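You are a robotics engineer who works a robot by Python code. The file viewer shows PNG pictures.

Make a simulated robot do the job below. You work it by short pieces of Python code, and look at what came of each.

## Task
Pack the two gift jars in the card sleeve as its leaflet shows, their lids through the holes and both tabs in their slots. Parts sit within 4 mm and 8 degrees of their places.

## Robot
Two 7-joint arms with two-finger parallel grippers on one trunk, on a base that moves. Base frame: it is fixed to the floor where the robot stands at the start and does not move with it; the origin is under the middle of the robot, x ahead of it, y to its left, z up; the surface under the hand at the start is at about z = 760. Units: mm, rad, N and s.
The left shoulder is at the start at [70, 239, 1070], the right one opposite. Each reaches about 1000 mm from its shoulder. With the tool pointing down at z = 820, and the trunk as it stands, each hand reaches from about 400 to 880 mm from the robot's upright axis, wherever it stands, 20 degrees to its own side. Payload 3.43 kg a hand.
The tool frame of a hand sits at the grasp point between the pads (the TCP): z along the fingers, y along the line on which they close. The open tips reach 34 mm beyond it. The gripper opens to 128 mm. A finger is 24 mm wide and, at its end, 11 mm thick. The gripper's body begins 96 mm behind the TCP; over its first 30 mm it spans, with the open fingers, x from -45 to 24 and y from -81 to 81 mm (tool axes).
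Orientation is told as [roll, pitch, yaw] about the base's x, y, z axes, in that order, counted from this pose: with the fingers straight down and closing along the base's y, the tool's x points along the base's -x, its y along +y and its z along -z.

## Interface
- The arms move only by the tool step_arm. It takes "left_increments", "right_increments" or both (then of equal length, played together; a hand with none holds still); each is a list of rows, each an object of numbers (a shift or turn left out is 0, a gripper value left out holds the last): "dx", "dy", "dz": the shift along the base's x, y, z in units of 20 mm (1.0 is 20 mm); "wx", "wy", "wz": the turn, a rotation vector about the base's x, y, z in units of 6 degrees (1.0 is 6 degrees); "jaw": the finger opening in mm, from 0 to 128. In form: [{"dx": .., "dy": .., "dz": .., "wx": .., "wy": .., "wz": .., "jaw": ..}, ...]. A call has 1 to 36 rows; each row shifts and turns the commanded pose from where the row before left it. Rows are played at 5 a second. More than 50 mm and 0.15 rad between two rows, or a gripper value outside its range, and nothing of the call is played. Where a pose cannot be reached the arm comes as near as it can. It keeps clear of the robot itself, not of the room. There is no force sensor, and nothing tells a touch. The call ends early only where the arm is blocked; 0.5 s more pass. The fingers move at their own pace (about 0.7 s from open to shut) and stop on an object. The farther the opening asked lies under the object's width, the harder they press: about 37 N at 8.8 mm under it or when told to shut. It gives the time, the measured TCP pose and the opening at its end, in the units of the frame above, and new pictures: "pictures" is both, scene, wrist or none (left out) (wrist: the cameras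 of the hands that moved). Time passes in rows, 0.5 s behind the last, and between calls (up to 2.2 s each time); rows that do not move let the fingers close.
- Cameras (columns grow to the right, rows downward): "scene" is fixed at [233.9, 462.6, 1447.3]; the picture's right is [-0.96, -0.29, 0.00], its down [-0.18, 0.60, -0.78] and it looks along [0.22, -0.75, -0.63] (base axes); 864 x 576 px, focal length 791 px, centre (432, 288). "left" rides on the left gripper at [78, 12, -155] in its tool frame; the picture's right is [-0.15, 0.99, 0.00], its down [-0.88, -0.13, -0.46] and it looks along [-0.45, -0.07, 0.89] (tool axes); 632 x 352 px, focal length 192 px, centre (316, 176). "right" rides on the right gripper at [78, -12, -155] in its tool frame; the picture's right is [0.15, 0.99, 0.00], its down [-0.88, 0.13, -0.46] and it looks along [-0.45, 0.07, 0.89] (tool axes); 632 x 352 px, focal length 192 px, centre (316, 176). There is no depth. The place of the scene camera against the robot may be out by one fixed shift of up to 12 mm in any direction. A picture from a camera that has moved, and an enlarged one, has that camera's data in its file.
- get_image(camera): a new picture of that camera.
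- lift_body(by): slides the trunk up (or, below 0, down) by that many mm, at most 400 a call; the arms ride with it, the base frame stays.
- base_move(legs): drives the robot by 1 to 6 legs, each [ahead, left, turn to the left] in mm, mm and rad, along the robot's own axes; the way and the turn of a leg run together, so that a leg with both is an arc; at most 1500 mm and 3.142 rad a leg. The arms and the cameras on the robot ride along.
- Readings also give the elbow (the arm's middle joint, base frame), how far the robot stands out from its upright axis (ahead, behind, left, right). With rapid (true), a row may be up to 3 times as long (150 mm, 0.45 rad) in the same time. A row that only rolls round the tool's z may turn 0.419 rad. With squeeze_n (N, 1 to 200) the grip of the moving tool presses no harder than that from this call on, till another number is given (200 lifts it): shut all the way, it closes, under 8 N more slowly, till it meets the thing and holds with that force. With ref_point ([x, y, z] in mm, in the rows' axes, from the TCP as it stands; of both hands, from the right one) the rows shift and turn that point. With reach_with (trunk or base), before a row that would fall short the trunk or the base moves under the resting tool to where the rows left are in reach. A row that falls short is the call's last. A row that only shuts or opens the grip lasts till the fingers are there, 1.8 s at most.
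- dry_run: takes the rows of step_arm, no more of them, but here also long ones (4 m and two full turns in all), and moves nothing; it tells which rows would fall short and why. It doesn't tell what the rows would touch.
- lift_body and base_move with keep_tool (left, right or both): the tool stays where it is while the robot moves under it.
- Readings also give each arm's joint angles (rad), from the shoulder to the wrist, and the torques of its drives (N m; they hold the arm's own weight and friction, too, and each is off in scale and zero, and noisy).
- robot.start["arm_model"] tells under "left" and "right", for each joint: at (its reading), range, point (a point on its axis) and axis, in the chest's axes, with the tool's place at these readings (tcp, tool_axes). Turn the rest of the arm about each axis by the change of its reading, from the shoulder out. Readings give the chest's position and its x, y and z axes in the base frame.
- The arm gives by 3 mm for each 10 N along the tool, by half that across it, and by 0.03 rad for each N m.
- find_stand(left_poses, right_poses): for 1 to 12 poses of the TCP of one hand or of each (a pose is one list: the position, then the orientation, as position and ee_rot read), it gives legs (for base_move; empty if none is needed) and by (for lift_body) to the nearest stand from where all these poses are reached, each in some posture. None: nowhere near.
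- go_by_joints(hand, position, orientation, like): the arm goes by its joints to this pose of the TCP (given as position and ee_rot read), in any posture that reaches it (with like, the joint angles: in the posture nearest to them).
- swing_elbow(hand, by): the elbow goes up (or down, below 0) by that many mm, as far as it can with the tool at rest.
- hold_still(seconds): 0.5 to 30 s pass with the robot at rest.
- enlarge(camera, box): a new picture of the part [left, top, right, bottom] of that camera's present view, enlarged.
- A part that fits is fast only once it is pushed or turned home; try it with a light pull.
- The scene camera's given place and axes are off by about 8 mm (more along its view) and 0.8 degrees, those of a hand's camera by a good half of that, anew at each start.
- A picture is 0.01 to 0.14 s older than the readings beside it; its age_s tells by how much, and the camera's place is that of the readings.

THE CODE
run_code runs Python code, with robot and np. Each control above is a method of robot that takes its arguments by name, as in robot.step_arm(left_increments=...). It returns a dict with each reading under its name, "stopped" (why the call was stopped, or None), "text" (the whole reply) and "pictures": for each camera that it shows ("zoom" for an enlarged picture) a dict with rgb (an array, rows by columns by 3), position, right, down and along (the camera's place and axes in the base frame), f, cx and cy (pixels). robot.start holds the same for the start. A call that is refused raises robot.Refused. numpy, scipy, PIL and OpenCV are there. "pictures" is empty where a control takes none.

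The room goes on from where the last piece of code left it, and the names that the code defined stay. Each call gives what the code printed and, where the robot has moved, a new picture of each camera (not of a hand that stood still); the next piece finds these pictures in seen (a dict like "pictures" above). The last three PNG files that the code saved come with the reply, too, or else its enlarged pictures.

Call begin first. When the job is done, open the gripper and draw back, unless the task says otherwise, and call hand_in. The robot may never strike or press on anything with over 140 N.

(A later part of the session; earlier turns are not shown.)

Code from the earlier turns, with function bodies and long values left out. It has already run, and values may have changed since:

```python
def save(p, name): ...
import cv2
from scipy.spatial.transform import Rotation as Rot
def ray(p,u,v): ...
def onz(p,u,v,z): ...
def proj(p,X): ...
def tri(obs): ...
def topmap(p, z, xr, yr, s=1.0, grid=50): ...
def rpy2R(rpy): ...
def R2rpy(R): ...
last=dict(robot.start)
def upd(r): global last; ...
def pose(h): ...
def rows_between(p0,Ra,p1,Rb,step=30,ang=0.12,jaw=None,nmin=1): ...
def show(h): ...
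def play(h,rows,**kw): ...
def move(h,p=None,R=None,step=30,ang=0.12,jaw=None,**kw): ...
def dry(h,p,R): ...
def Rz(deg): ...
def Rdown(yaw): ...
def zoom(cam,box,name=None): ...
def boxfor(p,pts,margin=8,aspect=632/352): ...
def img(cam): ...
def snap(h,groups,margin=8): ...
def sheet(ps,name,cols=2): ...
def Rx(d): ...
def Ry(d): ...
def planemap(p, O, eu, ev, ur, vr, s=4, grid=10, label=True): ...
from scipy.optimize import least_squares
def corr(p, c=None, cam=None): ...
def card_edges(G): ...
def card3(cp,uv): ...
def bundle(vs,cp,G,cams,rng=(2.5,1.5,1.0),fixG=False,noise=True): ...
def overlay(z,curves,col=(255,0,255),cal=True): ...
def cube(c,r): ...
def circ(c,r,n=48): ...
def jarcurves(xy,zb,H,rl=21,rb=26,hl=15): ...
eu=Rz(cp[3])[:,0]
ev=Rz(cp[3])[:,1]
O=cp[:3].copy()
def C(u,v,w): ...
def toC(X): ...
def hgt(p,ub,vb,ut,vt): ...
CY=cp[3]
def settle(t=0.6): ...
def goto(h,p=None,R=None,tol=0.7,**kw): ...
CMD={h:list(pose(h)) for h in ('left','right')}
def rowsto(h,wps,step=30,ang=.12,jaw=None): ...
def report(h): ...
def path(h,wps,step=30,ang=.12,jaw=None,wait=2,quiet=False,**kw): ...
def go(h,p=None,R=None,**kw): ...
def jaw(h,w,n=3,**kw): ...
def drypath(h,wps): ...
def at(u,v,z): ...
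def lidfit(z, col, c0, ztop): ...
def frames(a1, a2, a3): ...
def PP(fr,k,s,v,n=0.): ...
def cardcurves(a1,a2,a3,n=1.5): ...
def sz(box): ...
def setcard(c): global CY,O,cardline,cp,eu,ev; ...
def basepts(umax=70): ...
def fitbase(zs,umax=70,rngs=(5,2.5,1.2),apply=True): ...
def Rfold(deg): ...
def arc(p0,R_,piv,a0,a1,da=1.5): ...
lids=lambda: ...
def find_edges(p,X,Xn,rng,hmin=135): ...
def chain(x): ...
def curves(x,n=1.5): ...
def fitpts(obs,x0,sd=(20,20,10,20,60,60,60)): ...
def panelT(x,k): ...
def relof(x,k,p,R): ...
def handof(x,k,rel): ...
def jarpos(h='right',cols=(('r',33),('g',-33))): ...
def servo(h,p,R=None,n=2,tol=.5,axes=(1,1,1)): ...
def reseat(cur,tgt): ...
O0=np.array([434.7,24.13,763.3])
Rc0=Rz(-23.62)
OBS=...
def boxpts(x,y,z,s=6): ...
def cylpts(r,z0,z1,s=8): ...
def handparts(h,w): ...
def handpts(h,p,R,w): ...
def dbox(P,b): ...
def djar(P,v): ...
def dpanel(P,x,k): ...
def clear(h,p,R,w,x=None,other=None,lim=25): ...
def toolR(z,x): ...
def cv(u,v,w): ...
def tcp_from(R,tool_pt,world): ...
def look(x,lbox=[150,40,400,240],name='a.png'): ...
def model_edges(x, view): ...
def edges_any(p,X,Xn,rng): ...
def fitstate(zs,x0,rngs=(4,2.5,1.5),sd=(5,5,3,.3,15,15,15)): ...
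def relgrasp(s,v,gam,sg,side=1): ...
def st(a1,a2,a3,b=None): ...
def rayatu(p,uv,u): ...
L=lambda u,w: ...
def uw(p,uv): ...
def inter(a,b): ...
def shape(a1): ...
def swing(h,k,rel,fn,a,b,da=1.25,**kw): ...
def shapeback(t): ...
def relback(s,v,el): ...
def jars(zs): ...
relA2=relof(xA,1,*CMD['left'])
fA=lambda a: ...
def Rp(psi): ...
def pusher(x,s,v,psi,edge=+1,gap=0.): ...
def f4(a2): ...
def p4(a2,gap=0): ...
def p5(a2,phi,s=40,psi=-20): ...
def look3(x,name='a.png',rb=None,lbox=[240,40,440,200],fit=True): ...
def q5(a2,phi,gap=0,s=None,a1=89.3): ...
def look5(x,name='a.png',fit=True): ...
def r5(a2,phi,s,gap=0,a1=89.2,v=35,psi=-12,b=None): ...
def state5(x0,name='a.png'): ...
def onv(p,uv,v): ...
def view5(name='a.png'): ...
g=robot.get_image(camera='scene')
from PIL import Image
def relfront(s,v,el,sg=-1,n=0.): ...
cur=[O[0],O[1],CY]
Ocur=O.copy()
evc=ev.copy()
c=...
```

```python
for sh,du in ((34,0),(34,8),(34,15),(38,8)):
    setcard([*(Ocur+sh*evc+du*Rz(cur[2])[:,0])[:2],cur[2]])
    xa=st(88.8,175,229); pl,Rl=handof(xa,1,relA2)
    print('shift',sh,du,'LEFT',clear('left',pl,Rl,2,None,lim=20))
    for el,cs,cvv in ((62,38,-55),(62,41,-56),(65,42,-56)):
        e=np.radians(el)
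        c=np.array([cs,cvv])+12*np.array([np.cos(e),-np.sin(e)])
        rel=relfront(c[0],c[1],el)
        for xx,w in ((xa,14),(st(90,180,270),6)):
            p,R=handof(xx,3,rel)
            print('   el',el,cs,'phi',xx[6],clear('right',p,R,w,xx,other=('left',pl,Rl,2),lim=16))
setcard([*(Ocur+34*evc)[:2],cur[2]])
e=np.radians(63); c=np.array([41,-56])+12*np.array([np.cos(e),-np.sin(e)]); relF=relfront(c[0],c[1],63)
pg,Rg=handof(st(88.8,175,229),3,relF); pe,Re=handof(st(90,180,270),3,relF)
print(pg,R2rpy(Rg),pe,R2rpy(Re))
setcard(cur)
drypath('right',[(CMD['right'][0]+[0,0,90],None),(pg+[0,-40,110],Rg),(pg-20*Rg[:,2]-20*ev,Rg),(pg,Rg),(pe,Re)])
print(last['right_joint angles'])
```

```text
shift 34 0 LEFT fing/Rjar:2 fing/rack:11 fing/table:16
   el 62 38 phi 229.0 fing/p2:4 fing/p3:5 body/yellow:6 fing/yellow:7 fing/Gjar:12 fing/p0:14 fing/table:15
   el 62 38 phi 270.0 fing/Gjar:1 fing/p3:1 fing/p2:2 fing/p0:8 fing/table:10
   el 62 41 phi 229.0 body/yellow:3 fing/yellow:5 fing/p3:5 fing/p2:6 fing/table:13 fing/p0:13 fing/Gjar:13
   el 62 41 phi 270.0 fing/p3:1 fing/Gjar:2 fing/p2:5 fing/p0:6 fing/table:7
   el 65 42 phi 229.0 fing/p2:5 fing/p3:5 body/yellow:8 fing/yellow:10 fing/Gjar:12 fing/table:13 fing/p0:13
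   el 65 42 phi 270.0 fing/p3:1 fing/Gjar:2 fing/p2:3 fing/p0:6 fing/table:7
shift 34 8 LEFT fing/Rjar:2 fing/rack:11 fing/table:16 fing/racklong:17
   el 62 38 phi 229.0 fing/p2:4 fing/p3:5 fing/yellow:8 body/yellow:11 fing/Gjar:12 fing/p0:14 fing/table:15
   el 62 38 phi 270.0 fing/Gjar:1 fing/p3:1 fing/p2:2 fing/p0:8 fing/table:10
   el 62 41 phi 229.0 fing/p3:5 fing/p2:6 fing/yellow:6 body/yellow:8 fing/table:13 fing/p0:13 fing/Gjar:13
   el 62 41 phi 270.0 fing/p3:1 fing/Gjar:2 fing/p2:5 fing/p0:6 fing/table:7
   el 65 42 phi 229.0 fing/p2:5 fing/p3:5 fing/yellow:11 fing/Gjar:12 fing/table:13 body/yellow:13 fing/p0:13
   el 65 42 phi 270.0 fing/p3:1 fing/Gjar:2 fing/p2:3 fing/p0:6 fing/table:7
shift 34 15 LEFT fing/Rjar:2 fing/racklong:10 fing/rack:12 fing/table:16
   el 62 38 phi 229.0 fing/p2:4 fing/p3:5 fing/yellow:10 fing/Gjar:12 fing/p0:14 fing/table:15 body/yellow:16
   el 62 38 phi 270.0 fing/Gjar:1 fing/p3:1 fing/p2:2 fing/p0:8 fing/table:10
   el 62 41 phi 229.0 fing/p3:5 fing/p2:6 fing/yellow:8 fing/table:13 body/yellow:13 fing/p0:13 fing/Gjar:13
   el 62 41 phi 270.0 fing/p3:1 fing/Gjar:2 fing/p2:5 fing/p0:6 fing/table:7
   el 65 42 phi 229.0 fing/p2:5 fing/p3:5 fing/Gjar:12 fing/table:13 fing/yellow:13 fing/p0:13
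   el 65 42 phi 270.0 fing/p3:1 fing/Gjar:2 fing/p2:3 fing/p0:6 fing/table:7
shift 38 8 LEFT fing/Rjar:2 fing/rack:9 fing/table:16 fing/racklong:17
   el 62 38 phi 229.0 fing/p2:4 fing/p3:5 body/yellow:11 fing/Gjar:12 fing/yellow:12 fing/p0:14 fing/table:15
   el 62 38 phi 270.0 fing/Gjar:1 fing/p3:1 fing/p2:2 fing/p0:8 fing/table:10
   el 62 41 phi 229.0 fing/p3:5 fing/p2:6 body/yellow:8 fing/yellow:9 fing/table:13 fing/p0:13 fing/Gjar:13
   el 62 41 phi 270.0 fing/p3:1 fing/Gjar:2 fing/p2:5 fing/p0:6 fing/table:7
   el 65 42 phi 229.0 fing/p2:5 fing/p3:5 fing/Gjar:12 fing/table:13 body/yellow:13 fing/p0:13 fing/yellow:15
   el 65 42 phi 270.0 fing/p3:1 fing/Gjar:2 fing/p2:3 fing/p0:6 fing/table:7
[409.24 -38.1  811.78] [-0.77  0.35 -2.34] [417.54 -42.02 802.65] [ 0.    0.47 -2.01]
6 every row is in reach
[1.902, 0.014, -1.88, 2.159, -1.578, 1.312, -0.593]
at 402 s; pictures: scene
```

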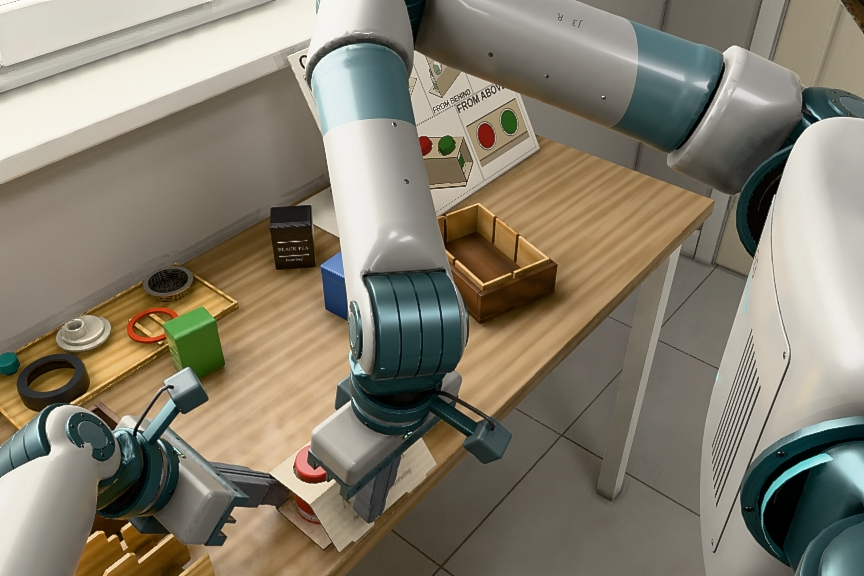

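```python
from scipy.spatial.transform import Slerp
def chkpath(h,wps,w,x=None,n=5,lim=25):
    p0,Ra=CMD[h]; oh='left' if h=='right' else 'right'
    for p,R in wps:
        if p is None:p=p0
        if R is None:R=Ra
        sl=Slerp([0,1],Rot.from_matrix([Ra,R]))
        for t in np.linspace(0,1,n+1)[1:]:
            print('  %.1f'%t,np.round(toC(p0+t*(p-p0))),clear(h,p0+t*(p-p0),sl(t).as_matrix(),w,x,other=(oh,*CMD[oh],2),lim=lim))
        p0,Ra=p,R
xa=st(88.8,175,229)
wps=[(C(-45,20,150),None),(C(-10,-80,170),Re)]
chkpath('right',wps,0,xa,lim=40)
drypath('right',wps)
```

```text
0.2 [-39.  33.  99.] fing/p3:28 fing/p2:34 fing/Rjar:39
  0.4 [-41.  29. 111.] fing/p3:38 fing/p2:39
  0.6 [-42.  26. 124.] 
  0.8 [-44.  23. 137.] 
  1.0 [-45.  20. 150.] 
  0.2 [-38.   0. 154.] 
  0.4 [-31. -20. 158.] 
  0.6 [-24. -40. 162.] 
  0.8 [-17. -60. 166.] 
  1.0 [-10. -80. 170.] 
3 right hand would fall short: row 3 (row 3: joint 4 at its end (1 is at the shoulder); short by 18.0 mm and 0.262 rad; the last pose is in reach with the trunk moved by -100.0 mm; with reach_with the robot looks for a place from which the rows are in reach)
at 402 s; pictures: scene
```

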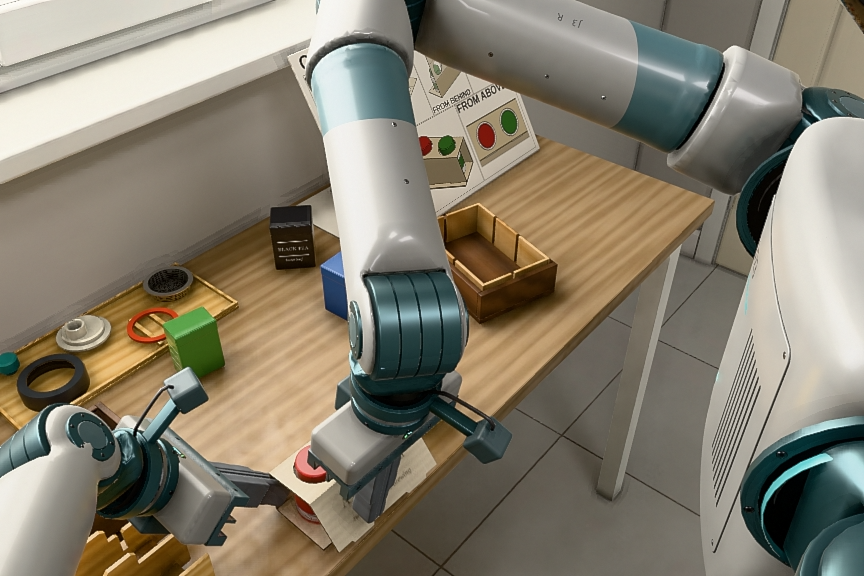

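```python
am=robot.start['arm_model']['right']; print(am if len(str(am))<2500 else str(am)[:2500])
print({k:v for k,v in last.items() if k not in('pictures','text')})
pre=[(C(-45,20,150),None),(pg+[0,-40,110],Rg),(pg,Rg)]
for d in (0,10,20,30,45):
    print(d,end=' '); drypath('right',pre+[(pe+d*np.array([-.94,-.31,.16]),Re)])
```

```text
{'at': [1.52018, 1.25786, -0.89378, 2.36038, -1.10794, 2.00975, -1.93993], 'range': [[-1.15192, 2.96706], [-0.40143, 2.56563], [-2.56563, 2.56563], [0.03491, 2.51327], [-2.86234, 2.86234], [-2.00713, 2.00713], [-3.00197, 3.00197]], 'point': [[66.0, -161.5, 0.9], [66.0, -237.6, 1.0], [105.5, -359.9, -0.6], [222.8, -637.4, 14.8], [282.6, -562.6, 74.0], [356.7, -369.1, 171.3], [357.1, -369.3, 116.3]], 'axis': [[0.0, -1.0, 0.0017], [-0.0468, -0.0017, -0.9989], [0.3075, -0.9515, -0.0128], [-0.5589, -0.1915, 0.8068], [0.3239, 0.8453, 0.425], [-0.9326, 0.3609, -0.007], [0.0066, -0.0026, -1.0]], 'slides': [False, False, False, False, False, False, False], 'tcp': [358.3, -369.8, -64.7], 'tool_axes': [[-1.0, 0.0, -0.0066], [0.0001, 1.0, -0.0026], [0.0066, -0.0026, -1.0]]}
{'stopped': None, 'clock': 401.8, 'left_position': [528.1, 50.8, 809.9], 'left_ee_rot': [0.007, 0.72, 1.131], 'left_opening': 1.8, 'left_joint angles': [1.51, 0.665, -1.747, 1.799, 2.124, -0.972, 2.011], 'left_joint torques': [25.95, 1.38, 7.32, 0.15, 0.3, 0.31, 0.1], 'left_elbow': [425.6, 477.6, 1059.9], 'right_position': [409.9, 52.8, 848.3], 'right_ee_rot': [-0.001, -0.211, -0.437], 'right_opening': 0.0, 'right_joint angles': [1.902, 0.014, -1.88, 2.159, -1.578, 1.312, -0.593], 'right_joint torques': [22.03, 2.45, 10.13, -0.79, -0.05, 0.12, -0.16], 'right_elbow': [476.6, -215.4, 1217.4], 'trunk travel left (down, up)': [-567.0, 373.0], 'robot x, y, heading': [2.5, 1.2, 0.003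], 'stands out': [659.0, 299.0, 555.0, 306.0], 'chest position': [5.2, 1.2, 1088.1], 'chest axes': [[1.0, 0.0, -0.0042], [0.0, 1.0, -0.0011], [0.0042, 0.0011, 1.0]], 'arm_model': {'left': {'at': [1.63607, 0.16266, -1.14337, 1.41215, 1.56434, -2.01202, 1.26257], 'range': [[-1.15192, 2.96706], [-0.40143, 2.56563], [-2.56563, 2.56563], [0.03491, 2.51327], [-2.86234, 2.86234], [-2.00713, 2.00713], [-3.00197, 3.00197]], 'point': [[66.0, 165.1, 0.3], [66.0, 241.2, 0.2], [192.5, 262.1, 8.9], [491.6, 281.4, 43.1], [552.0, 198.6, 89.5], [614.4, 1.6, 188.1], [614.8, 1.5, 133.1]], 'axis': [[0.0, -1.0, 0.0017], [-0.069, 0.0017, 0.9976], [-0.9844, -0.1621, -0.0678], [0.1298, -0.4105, -0.9026], [-0.2725, 0.8604, -0.4306], [-0.9525, -0.3044, -0.0056], [-0.0065, 0.002, 1.0]], 'slides': [False, False, False, False, False, False, False], 'tcp': [615.9, 1.2, -47.9], 'tool_axes': [[-1.0, -0.0011, -0.0065], [-0.0011, 1.0, -0.002], [0.0065, -0.002, -1.0]]}, 'right': {'at': [1.52018, 1.25786, -0.89378, 2.36038, -1.10794, 2.00975, -1.93993], 'range': [[-1.15192, 2.96706], [-0.40143, 2.56563], [-2.56563, 2.56563], [0.03491, 2.51327], [-2.86234, 2.86234], [-2.00713, 2.00713], [-3.00197, 3.00197]], 'point': [[66.0, -161.5, 0.9], [66.0, -237.6, 1.0], [105.5, -359.9, -0.6], [222.8, -637.4, 14.8], [282.6, -562.6, 74.0], [356.7, -369.1, 171.3], [357.1, -369.3, 116.3]], 'axis': [[0.0, -1.0, 0.0017], [-0.0468, -0.0017, -0.9989], [0.3075, -0.9515, -0.0128], [-0.5589, -0.1915, 0.8068], [0.3239, 0.8453, 0.425], [-0.9326, 0.3609, -0.007], [0.0066, -0.0026, -1.0]], 'slides': [False, False, False, False, False, False, False], 'tcp': [358.3, -369.8, -64.7], 'tool_axes': [[-1.0, 0.0, -0.0066], [0.0001, 1.0, -0.0026], [0.0066, -0.0026, -1.0]]}}, "left joints allow a turn about the tool's z of": [5.236, -1.571],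 "right joints allow a turn about the tool's z of": [3.491, -2.269]}
0 5 every row is in reach
10 5 every row is in reach
20 5 every row is in reach
30 5 right hand would fall short: row 5 (row 5: joint 4 at its end (1 is at the shoulder); short by 4.0 mm and 0.087 rad; the last pose is in reach with the trunk moved by 50.0 mm; with reach_with the robot looks for a place from which the rows are in reach)
45 5 right hand would fall short: row 5 (row 5: joint 4 at its end (1 is at the shoulder); short by 10.0 mm and 0.14 rad; the last pose is in reach with the trunk moved by 100.0 mm; with reach_with the robot looks for a place from which the rows are in reach)
at 402 s; pictures: scene
```

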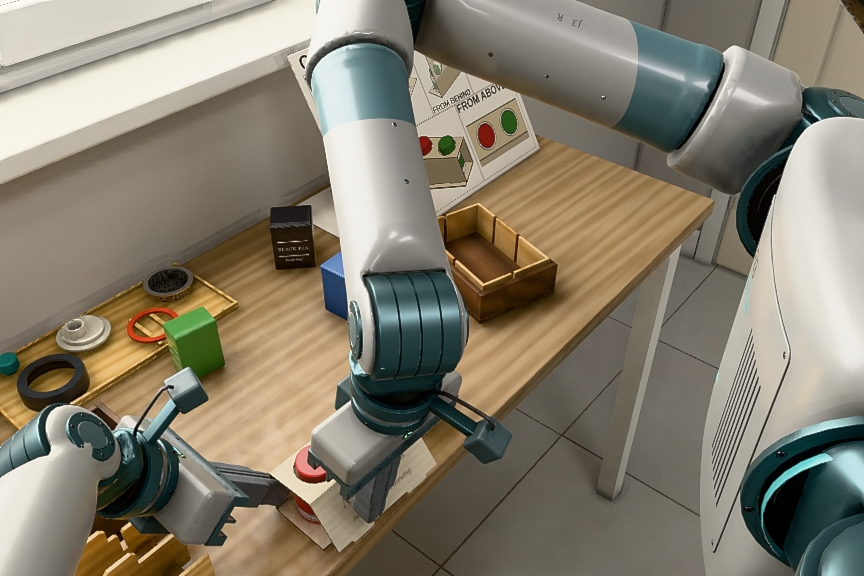

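```python
pw=pg+[0,-30,100]
wps=[(C(-45,20,150),None),(pw,Rg)]
chkpath('right',wps,0,xa,lim=45)
if drypath('right',wps):
    path('right',wps,step=25,ang=.1)
    report('left')
    SB2=[200,340,460,575]
    z=sz(SB2); c=fitbase([z],65,apply=False)
    sheet([overlay(z,curves(xa,-1.25)),z],'a.png')
```

```text
0.2 [-39.  33.  99.] fing/p3:28 fing/p2:34 fing/Rjar:39
  0.4 [-41.  29. 111.] fing/p3:38 fing/p2:39 fing/Rjar:44
  0.6 [-42.  26. 124.] 
  0.8 [-44.  23. 137.] 
  1.0 [-45.  20. 150.] 
  0.2 [-33.   1. 150.] body/o_cam:36
  0.4 [-21. -18. 149.] body/o_cam:41
  0.6 [ -9. -37. 149.] 
  0.8 [  3. -56. 149.] 
  1.0 [ 15. -74. 148.] 
3 every row is in reach
right at [410.7 -71.6 911.1] card [ 18.26 -76.96 147.8 ] meas-cmd(card) [ 2.82 -2.54 -0.68] rot [-0.06 -0.17  0.  ] jaw 0.0 q [ 1.7   0.86 -1.78  2.2  -0.89  0.87  0.08]
left at [527.   51.5 809.9] card [70.5  84.13 46.6 ] meas-cmd(card) [-1.24  0.17  0.12] rot [-0.03  0.45 -0.16] jaw 1.8 q [ 1.51  0.66 -1.74  1.8   2.13 -0.98  2.01]
base [431.24   3.72 -25.58] shift(card) [ 4.49 -0.12] dyaw -0.17 n [18] med 0.16
at 407 s; pictures: scene, right, a.png
```

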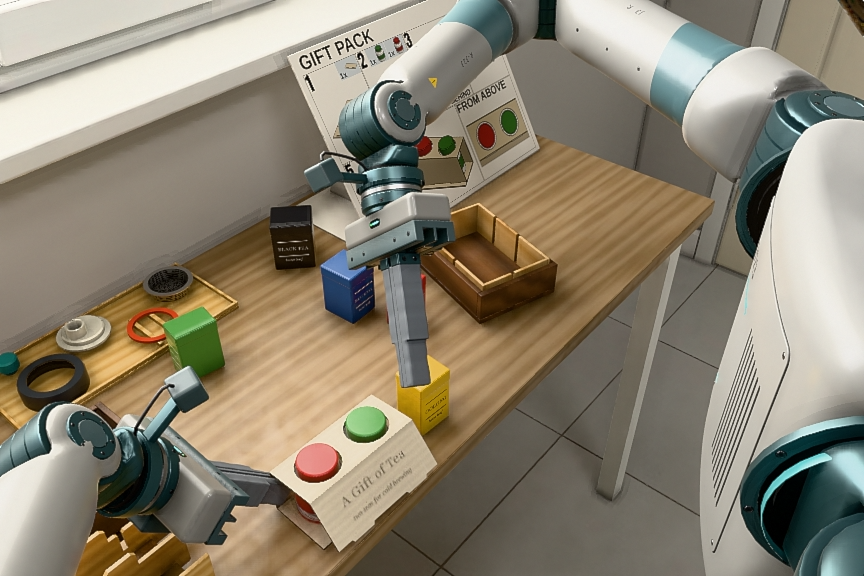

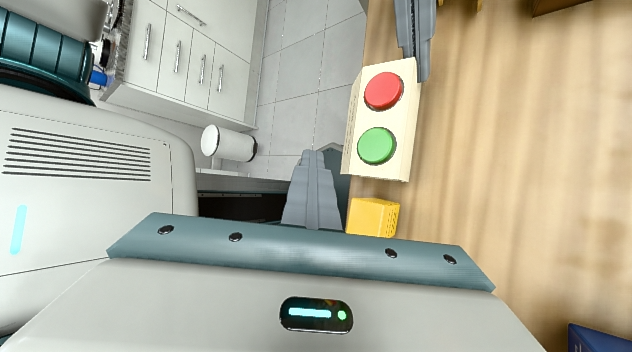

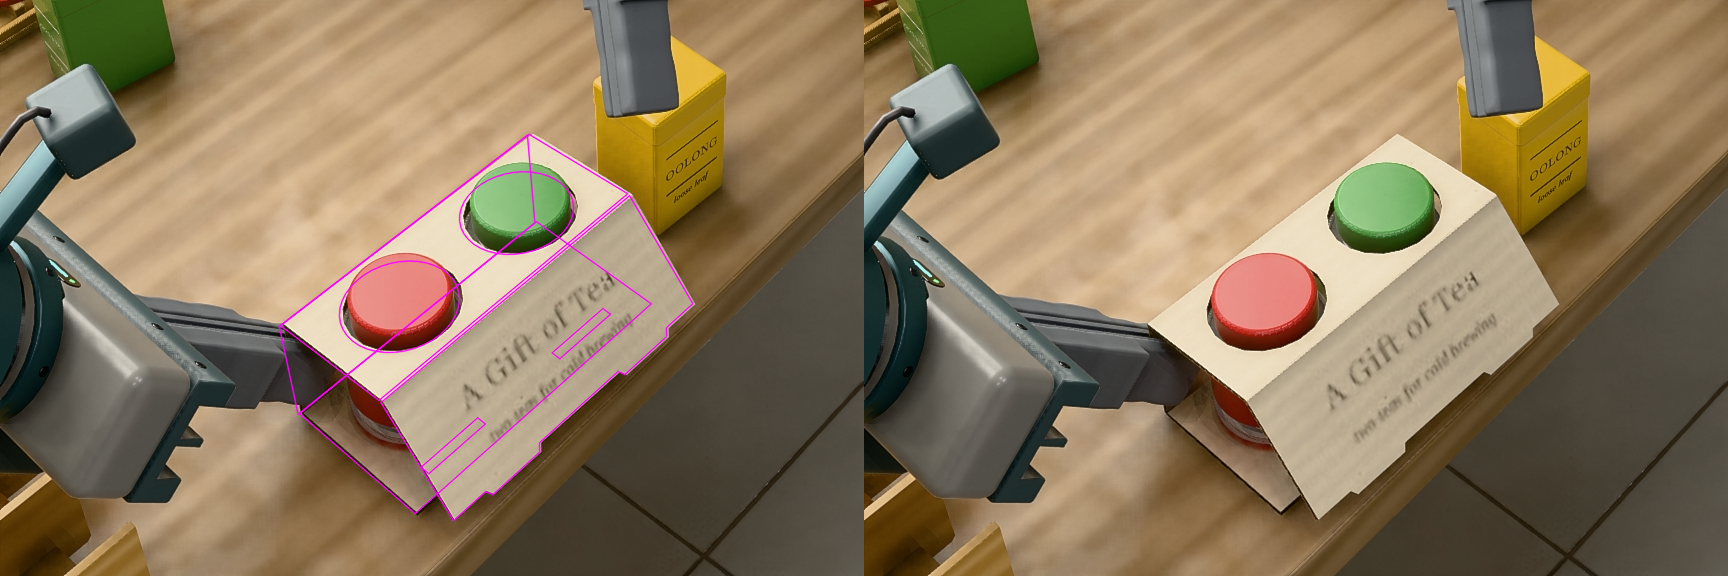

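```python
p0=CMD['left'][0].copy()
go('left',p0+5*eu+17*ev,step=1.0,wait=3)
setcard([*(O+5*eu+17*ev)[:2],CY])
z=sz([120,370,420,575]); zl=zoom('left',[200,40,440,260]); zl['hand']='left'
x=fitstate([z],xa,rngs=(4,2.5,1.5),sd=(2,2,2,.01,1,4,6))
jars([z])
sheet([overlay(z,curves(x,-1.25)+lids()),z],'a.png')
```

```text
left at [542.   63.8 810.1] card [ 78.77 101.68  46.8 ] meas-cmd(card) [2.03 0.71 0.32] rot [ 0.02  0.42 -0.04] jaw 1.8 q [ 1.5   0.68 -1.73  1.75  2.15 -1.02  1.96]
state [  2.89   0.51  -0.09   0.    90.02 175.12 229.35] creases [90.02 85.1  54.23] n [162] med 0.08
r [43.91 34.23] 20.81 0.02 | g [ 43.9  -32.52] 20.78 0.06 |
at 411 s; pictures: scene, left, a.png
```

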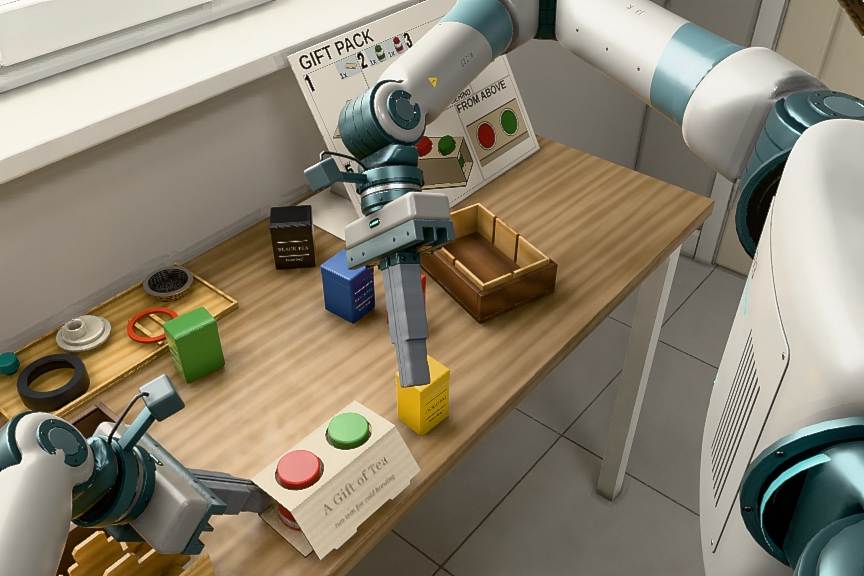

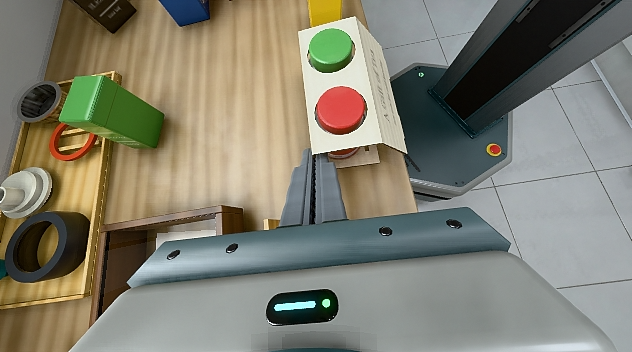

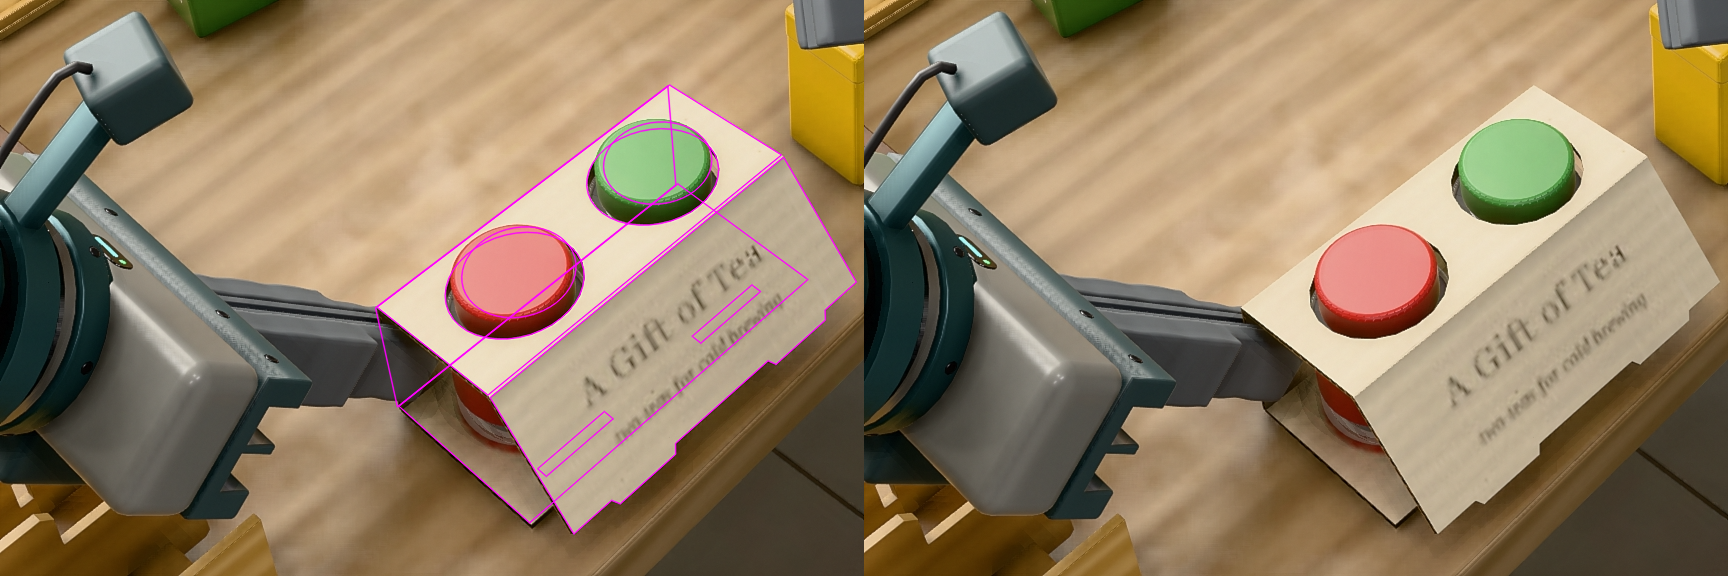

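```python
p0=CMD['left'][0].copy()
go('left',p0+2*eu+15*ev,step=1.0,wait=3)
setcard([*(O+(2+2.8)*eu+15.5*ev)[:2],CY]); x35=np.zeros(7)
SB3=[150,390,420,575]
z=sz(SB3); zl=zoom('left',[270,20,430,190]); zl['hand']='left'
_,zz=snap('right',[np.array([C(u,v,w) for u in (-30,90) for v in (-72,150) for w in (-3,70)])],2); zr=zz[0]
x=fitstate([z,zl,zr],st(90,175,229.3),rngs=(4,2.5,1.5),sd=(2,2,2,.01,1,4,6))
jars([z])
print(clear('left',*pose('left'),2,None,lim=25))
big=lambda im:cv2.resize(im,(864,481),interpolation=cv2.INTER_CUBIC)
sheet([overlay(z,curves(x,-1.25)),z,big(overlay(zl,curves(x,-1.25))),big(overlay(zr,curves(x,-1.25)))],'a.png')
```

```text
left at [548.6  76.3 809.8] card [74.37 98.8  46.5 ] meas-cmd(card) [ 0.63 -0.17  0.02] rot [-0.12  0.39  0.03] jaw 1.8 q [ 1.5   0.69 -1.72  1.73  2.16 -1.04  1.93]
state [ -2.49  -0.71  -0.21  -0.    88.48 174.68 229.89] creases [88.48 86.2  55.21] n [152, 131, 173] med 0.34
r [40.98 32.82] 20.84 0.04 | g [ 41.16 -34.01] 20.76 0.06 | 
fing/Rjar:-1 fing/rack:13 fing/table:16 fing/racklong:19 body/racktab:21
at 415 s; pictures: scene, left, a.png
```

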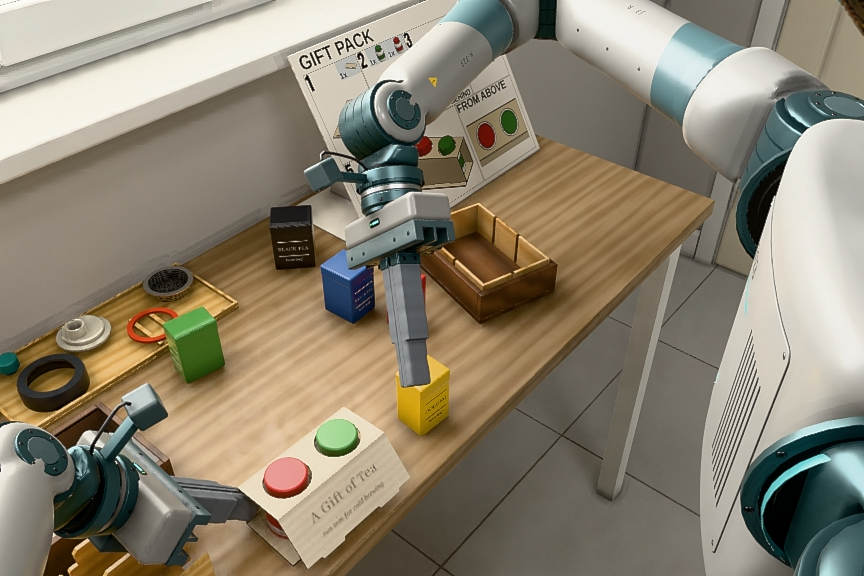

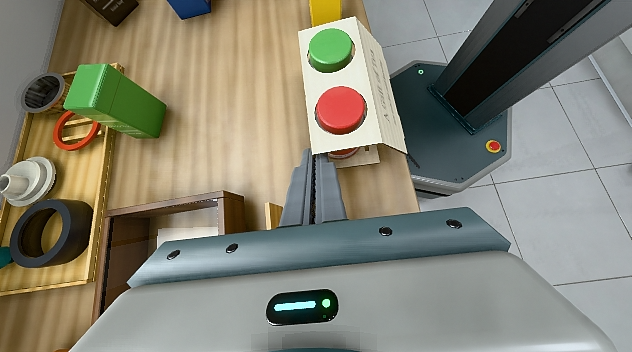

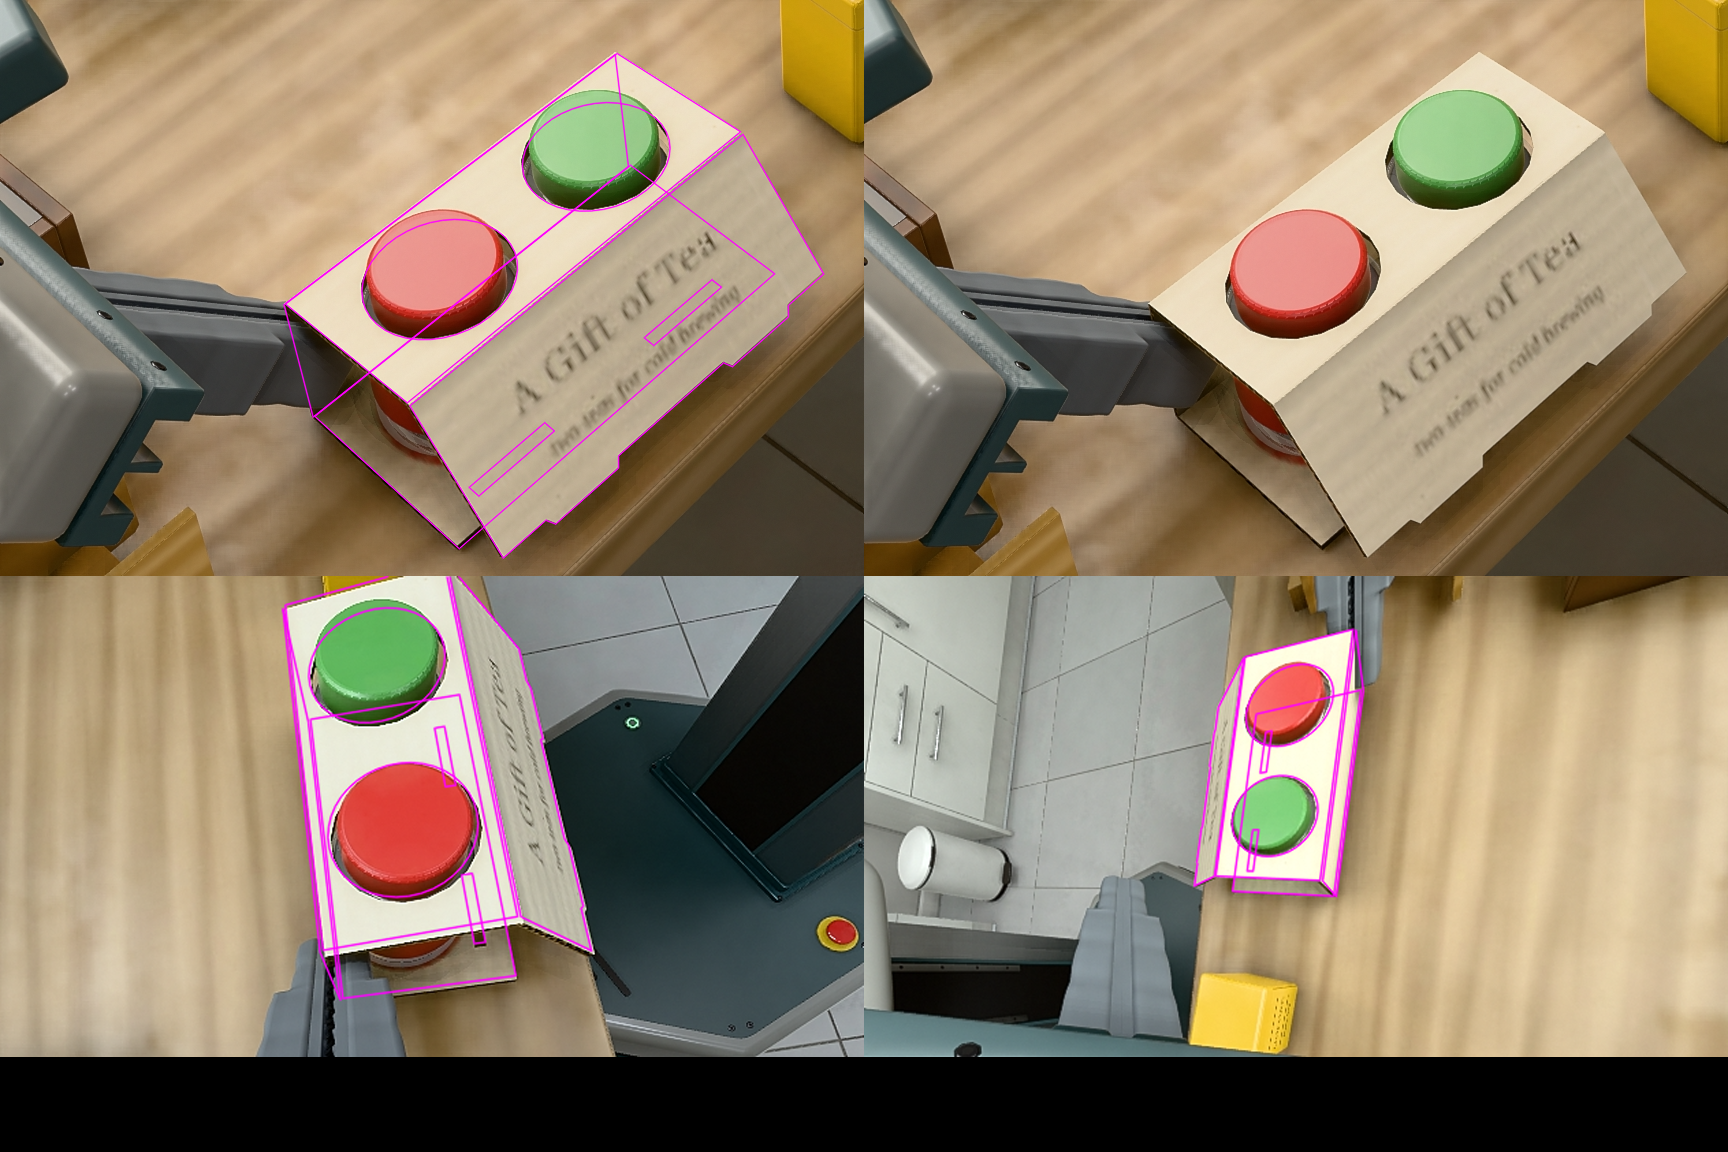

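```python
def fromleft(x0):
    p,R=pose('left')
    def f(y):
        x=np.array(x0,float); x[0:3]=y[:3]; x[4]=y[3]; q,Rq=handof(x,1,relA2)
        return np.r_[q-p,np.degrees(Rot.from_matrix(Rq@R.T).as_rotvec())]
    s=least_squares(f,[0,0,0,x0[4]]); print('from left hand',s.x,'res',s.fun); return s.x
y=fromleft(st(88.8,175,229))
for zz_ in ([z],[zl],[zr]): fitstate(zz_,st(88.8,175,229.3,b=[y[0],y[1],0]),rngs=(3,2,1.2),sd=(2,2,2,.01,.2,4,6))
setcard([*C(-1.8,-0.3,0)[:2],CY-0.1]); x35=np.zeros(7)
print(O,CY)
xa=st(88.8,175,229.4)
el=63; e=np.radians(el); c=np.array([40.5,-55.5])+12*np.array([np.cos(e),-np.sin(e)]); relF=relfront(c[0],c[1],el); print(c)
pg,Rg=handof(xa,3,relF)
o3,M3=panelT(xa,3)
# approach in the panel's plane: back along the tool axis and out along -v
A1=pg-45*Rg[:,2]-8*ev; A2=pg-20*Rg[:,2]-8*ev
chkpath('right',[(A1,Rg),(A2,Rg),(pg,Rg)],14,xa,n=4,lim=16)
```

```text
from left hand [-2.48 -0.39 -0.12 89.7 ] res [-0.   -0.   -0.03  0.25 -0.12  0.  ]
state [  0.77  -1.04   0.01   0.    90.82 175.24 229.32] creases [90.82 84.41 54.09] n [152] med 0.07
state [ -2.14   0.77   0.19   0.    89.36 174.87 230.15] creases [89.36 85.51 55.27] n [144] med 0.13
state [ -2.62  -0.6   -0.17  -0.    89.63 176.23 230.03] creases [89.63 86.6  53.8 ] n [176] med 0.27
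[448.27  31.4  763.3 ] -25.505124075561227
[ 45.95 -66.19]
  0.2 [  13. -107.  131.] 
  0.5 [  18. -108.  114.] 
  0.8 [  24. -109.   97.] fing/yellow:9 fing/p2:14
  1.0 [  29. -110.   79.] fing/yellow:-0 fing/p2:14 fing/p3:15
  0.2 [  25. -107.   75.] fing/yellow:0 fing/p3:12 fing/p2:13
  0.5 [  22. -104.   71.] fing/yellow:0 fing/p3:10 fing/p2:13
  0.8 [  18. -102.   67.] fing/yellow:-0 fing/p3:8 fing/p2:13
  1.0 [ 14. -99.  62.] fing/yellow:-1 fing/p3:6 fing/p2:13
  0.2 [ 11. -94.  59.] fing/yellow:1 fing/p3:5 fing/p2:12
  0.5 [  9. -90.  56.] fing/yellow:3 fing/p3:5 fing/p2:8
  0.8 [  6. -86.  52.] fing/yellow:4 fing/p3:5 fing/p2:6 body/yellow:15
  1.0 [  3. -82.  49.] fing/p2:5 fing/p3:5 fing/yellow:6 body/yellow:10 fing/Gjar:13 fing/p0:13 fing/table:13
at 415 s; pictures: none, as the robot has not moved
```

```python
zs=sz([370,250,490,445]); zt=zoom('right',[270,140,420,250]); zt['hand']='right'
def boxcurves(b):
    b=np.array(b,float); P=lambda i,j,k:O0+Rc0@np.array([b[0,i],b[1,j],b[2,k]])
    cs=[np.array([P(0,0,k),P(1,0,k),P(1,1,k),P(0,1,k),P(0,0,k)]) for k in (0,1)]+[np.array([P(i,j,0),P(i,j,1)]) for i in (0,1) for j in (0,1)]
    return cs
def fingcurves(h,w):
    p,R=pose(h); cs=[]
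    for s in (1,-1):
        for (xw,t,z0,z1) in ((12,11,0,34),(14,21,-96,0)):
            P=lambda i,j,k:p+R@np.array([(-xw,xw)[i],s*(w/2+(0,t)[j]),(z0,z1)[k]])
            cs+=[np.array([P(0,0,k),P(1,0,k),P(1,1,k),P(0,1,k),P(0,0,k)]) for k in (0,1)]+[np.array([P(i,j,0),P(i,j,1)]) for i in (0,1) for j in (0,1)]
    return cs
cs=boxcurves(OBS['yellow'])+fingcurves('right',0)
sheet([overlay(zs,cs),zs,overlay(zt,cs),zt],'a.png'); print(zs['rgb'].shape,zt['rgb'].shape)
```

```text
(576, 864, 3) (352, 632, 3)
at 415 s; pictures: a.png
```

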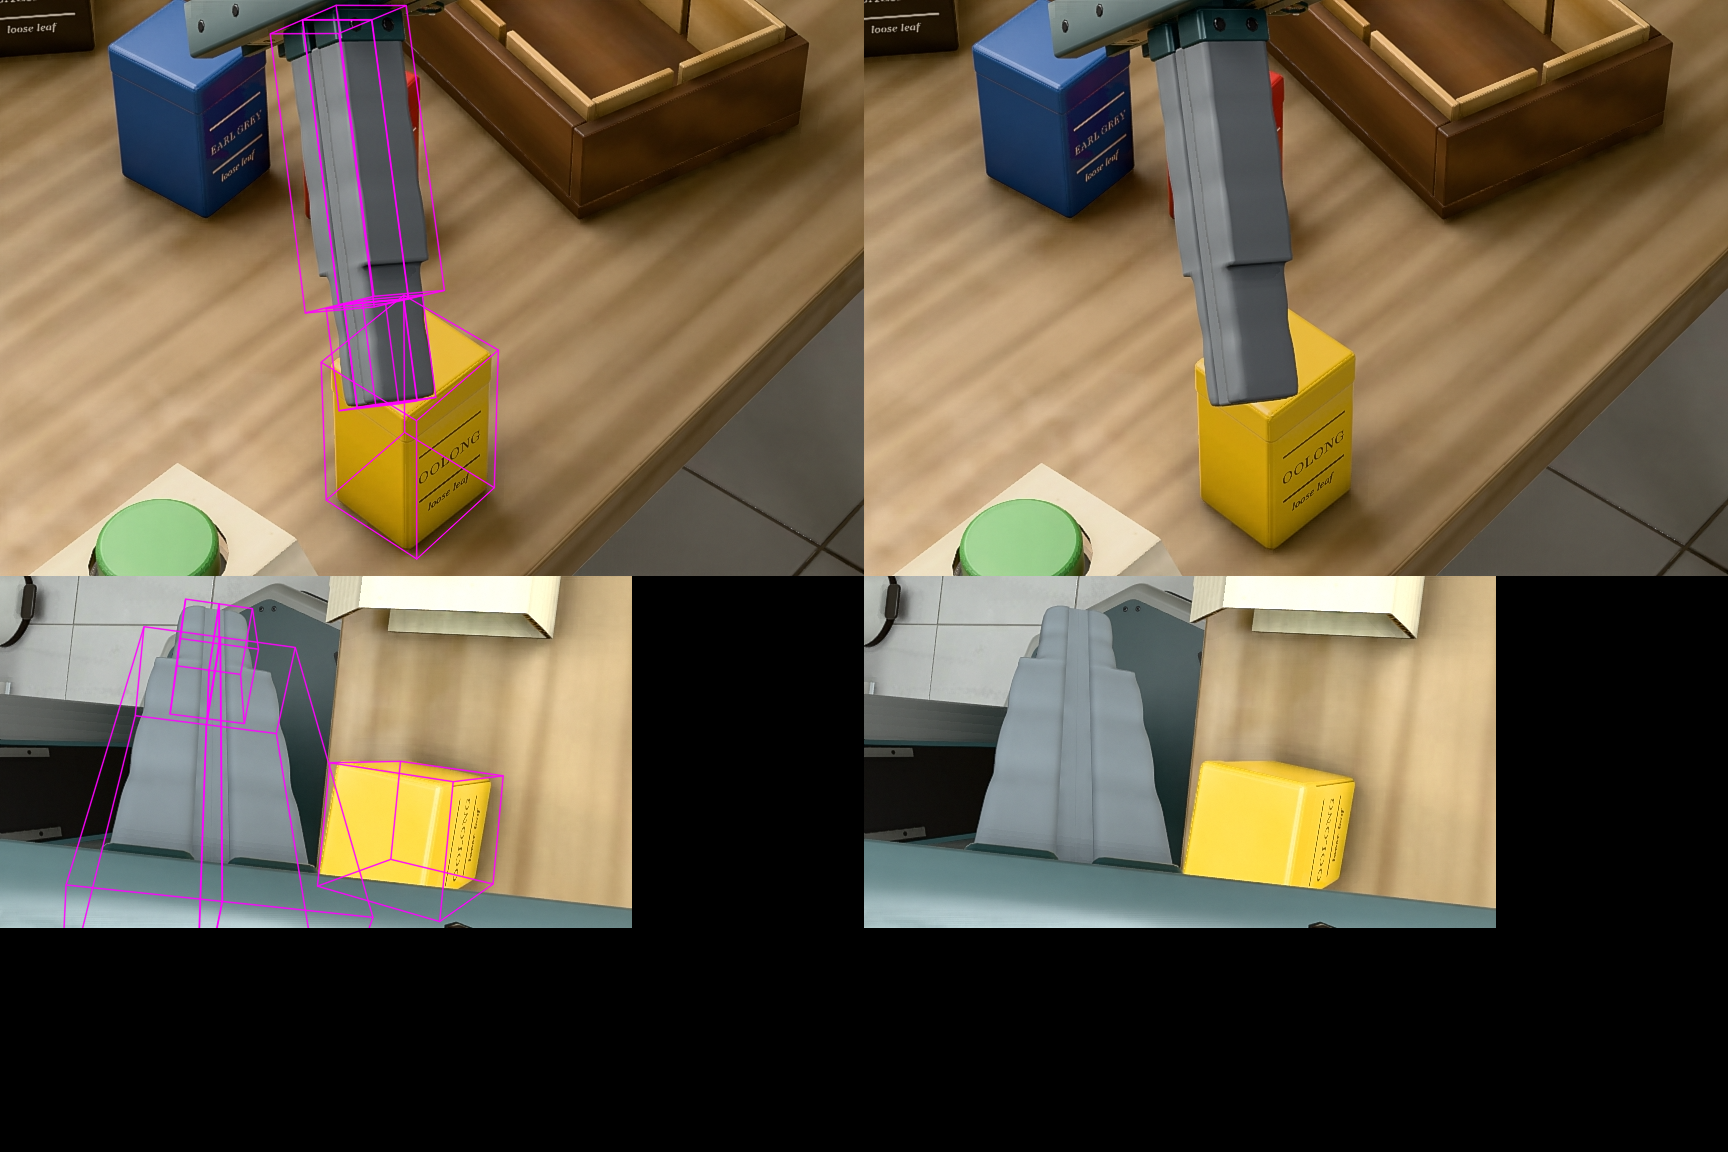

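```python
A0=pg-75*Rg[:,2]+[0,0,25]; A1=pg-60*Rg[:,2]; A2=pg-42*Rg[:,2]
wps=[(A0,Rg),(A1,Rg),(A2,Rg)]
chkpath('right',wps,14,xa,n=3,lim=16)
jaw('right',14,3)
path('right',wps,step=10,wait=3)
servo('right',A2)
def lookR(x,name='a.png',w=14):
    z=sz([290,360,450,520])
    p,R=pose('right')
    _,zz=snap('right',[np.array([C(u,v,w_) for u in (-30,30) for v in (-100,-40) for w_ in (10,60)])],2); zr=zz[0]
    zl=zoom('left',[290,0,430,170]); zl['hand']='left'
    big=lambda im:cv2.resize(im,(864,481),interpolation=cv2.INTER_CUBIC)
    sheet([z,big(zl['rgb']),big(zr['rgb']),big(overlay(zr,curves(x,-1.25)))],name)
    o,M=panelT(x,3); print('tip in panel',M.T@(p+34*R[:,2]-o),'axis n',M[:,2]@R[:,2],M[:,2]@R[:,0])
    return z,zl,zr
z,zl,zr=lookR(xa)
```

```text
0.3 [  20. -110.  140.] 
  0.7 [  33. -113.  133.] 
  1.0 [  46. -116.  125.] 
  0.3 [  43. -113.  113.] 
  0.7 [  40. -111.  101.] fing/yellow:10
  1.0 [  38. -109.   89.] fing/yellow:6 fing/p2:13
  0.3 [  34. -106.   85.] fing/yellow:6 fing/p2:10 fing/p3:14
  0.7 [  31. -103.   81.] fing/yellow:6 fing/p2:7 fing/p3:9
  1.0 [  27. -101.   77.] fing/yellow:6 fing/p2:7 fing/p3:7
right at [411.1 -71.6 911.1] card [  10.81 -108.97  147.8 ] meas-cmd(card) [ 3.19 -2.36 -0.68] rot [-0.06 -0.17  0.  ] jaw 14.2 q [ 1.7   0.86 -1.78  2.2  -0.88  0.87  0.08]
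right at [431.4 -75.4 839.5] card [  30.77 -103.66   76.2 ] meas-cmd(card) [ 3.68 -2.96 -1.  ] rot [0.15 0.23 0.22] jaw 14.2 q [ 1.56  0.84 -1.81  2.1  -0.96  0.85 -0.03]
right at [428.9 -70.2 839.5] card [  26.27 -100.04   76.2 ] meas-cmd(card) [ 2.77 -1.68 -0.93] rot [0.11 0.19 0.2 ] jaw 14.2 q [ 1.56  0.83 -1.81  2.11 -0.97  0.83 -0.02]
tip in panel [  9.85 -84.67  -0.13] axis n -0.004723075194027081 -0.0007977880238073799
at 421 s; pictures: scene, right, a.png
```

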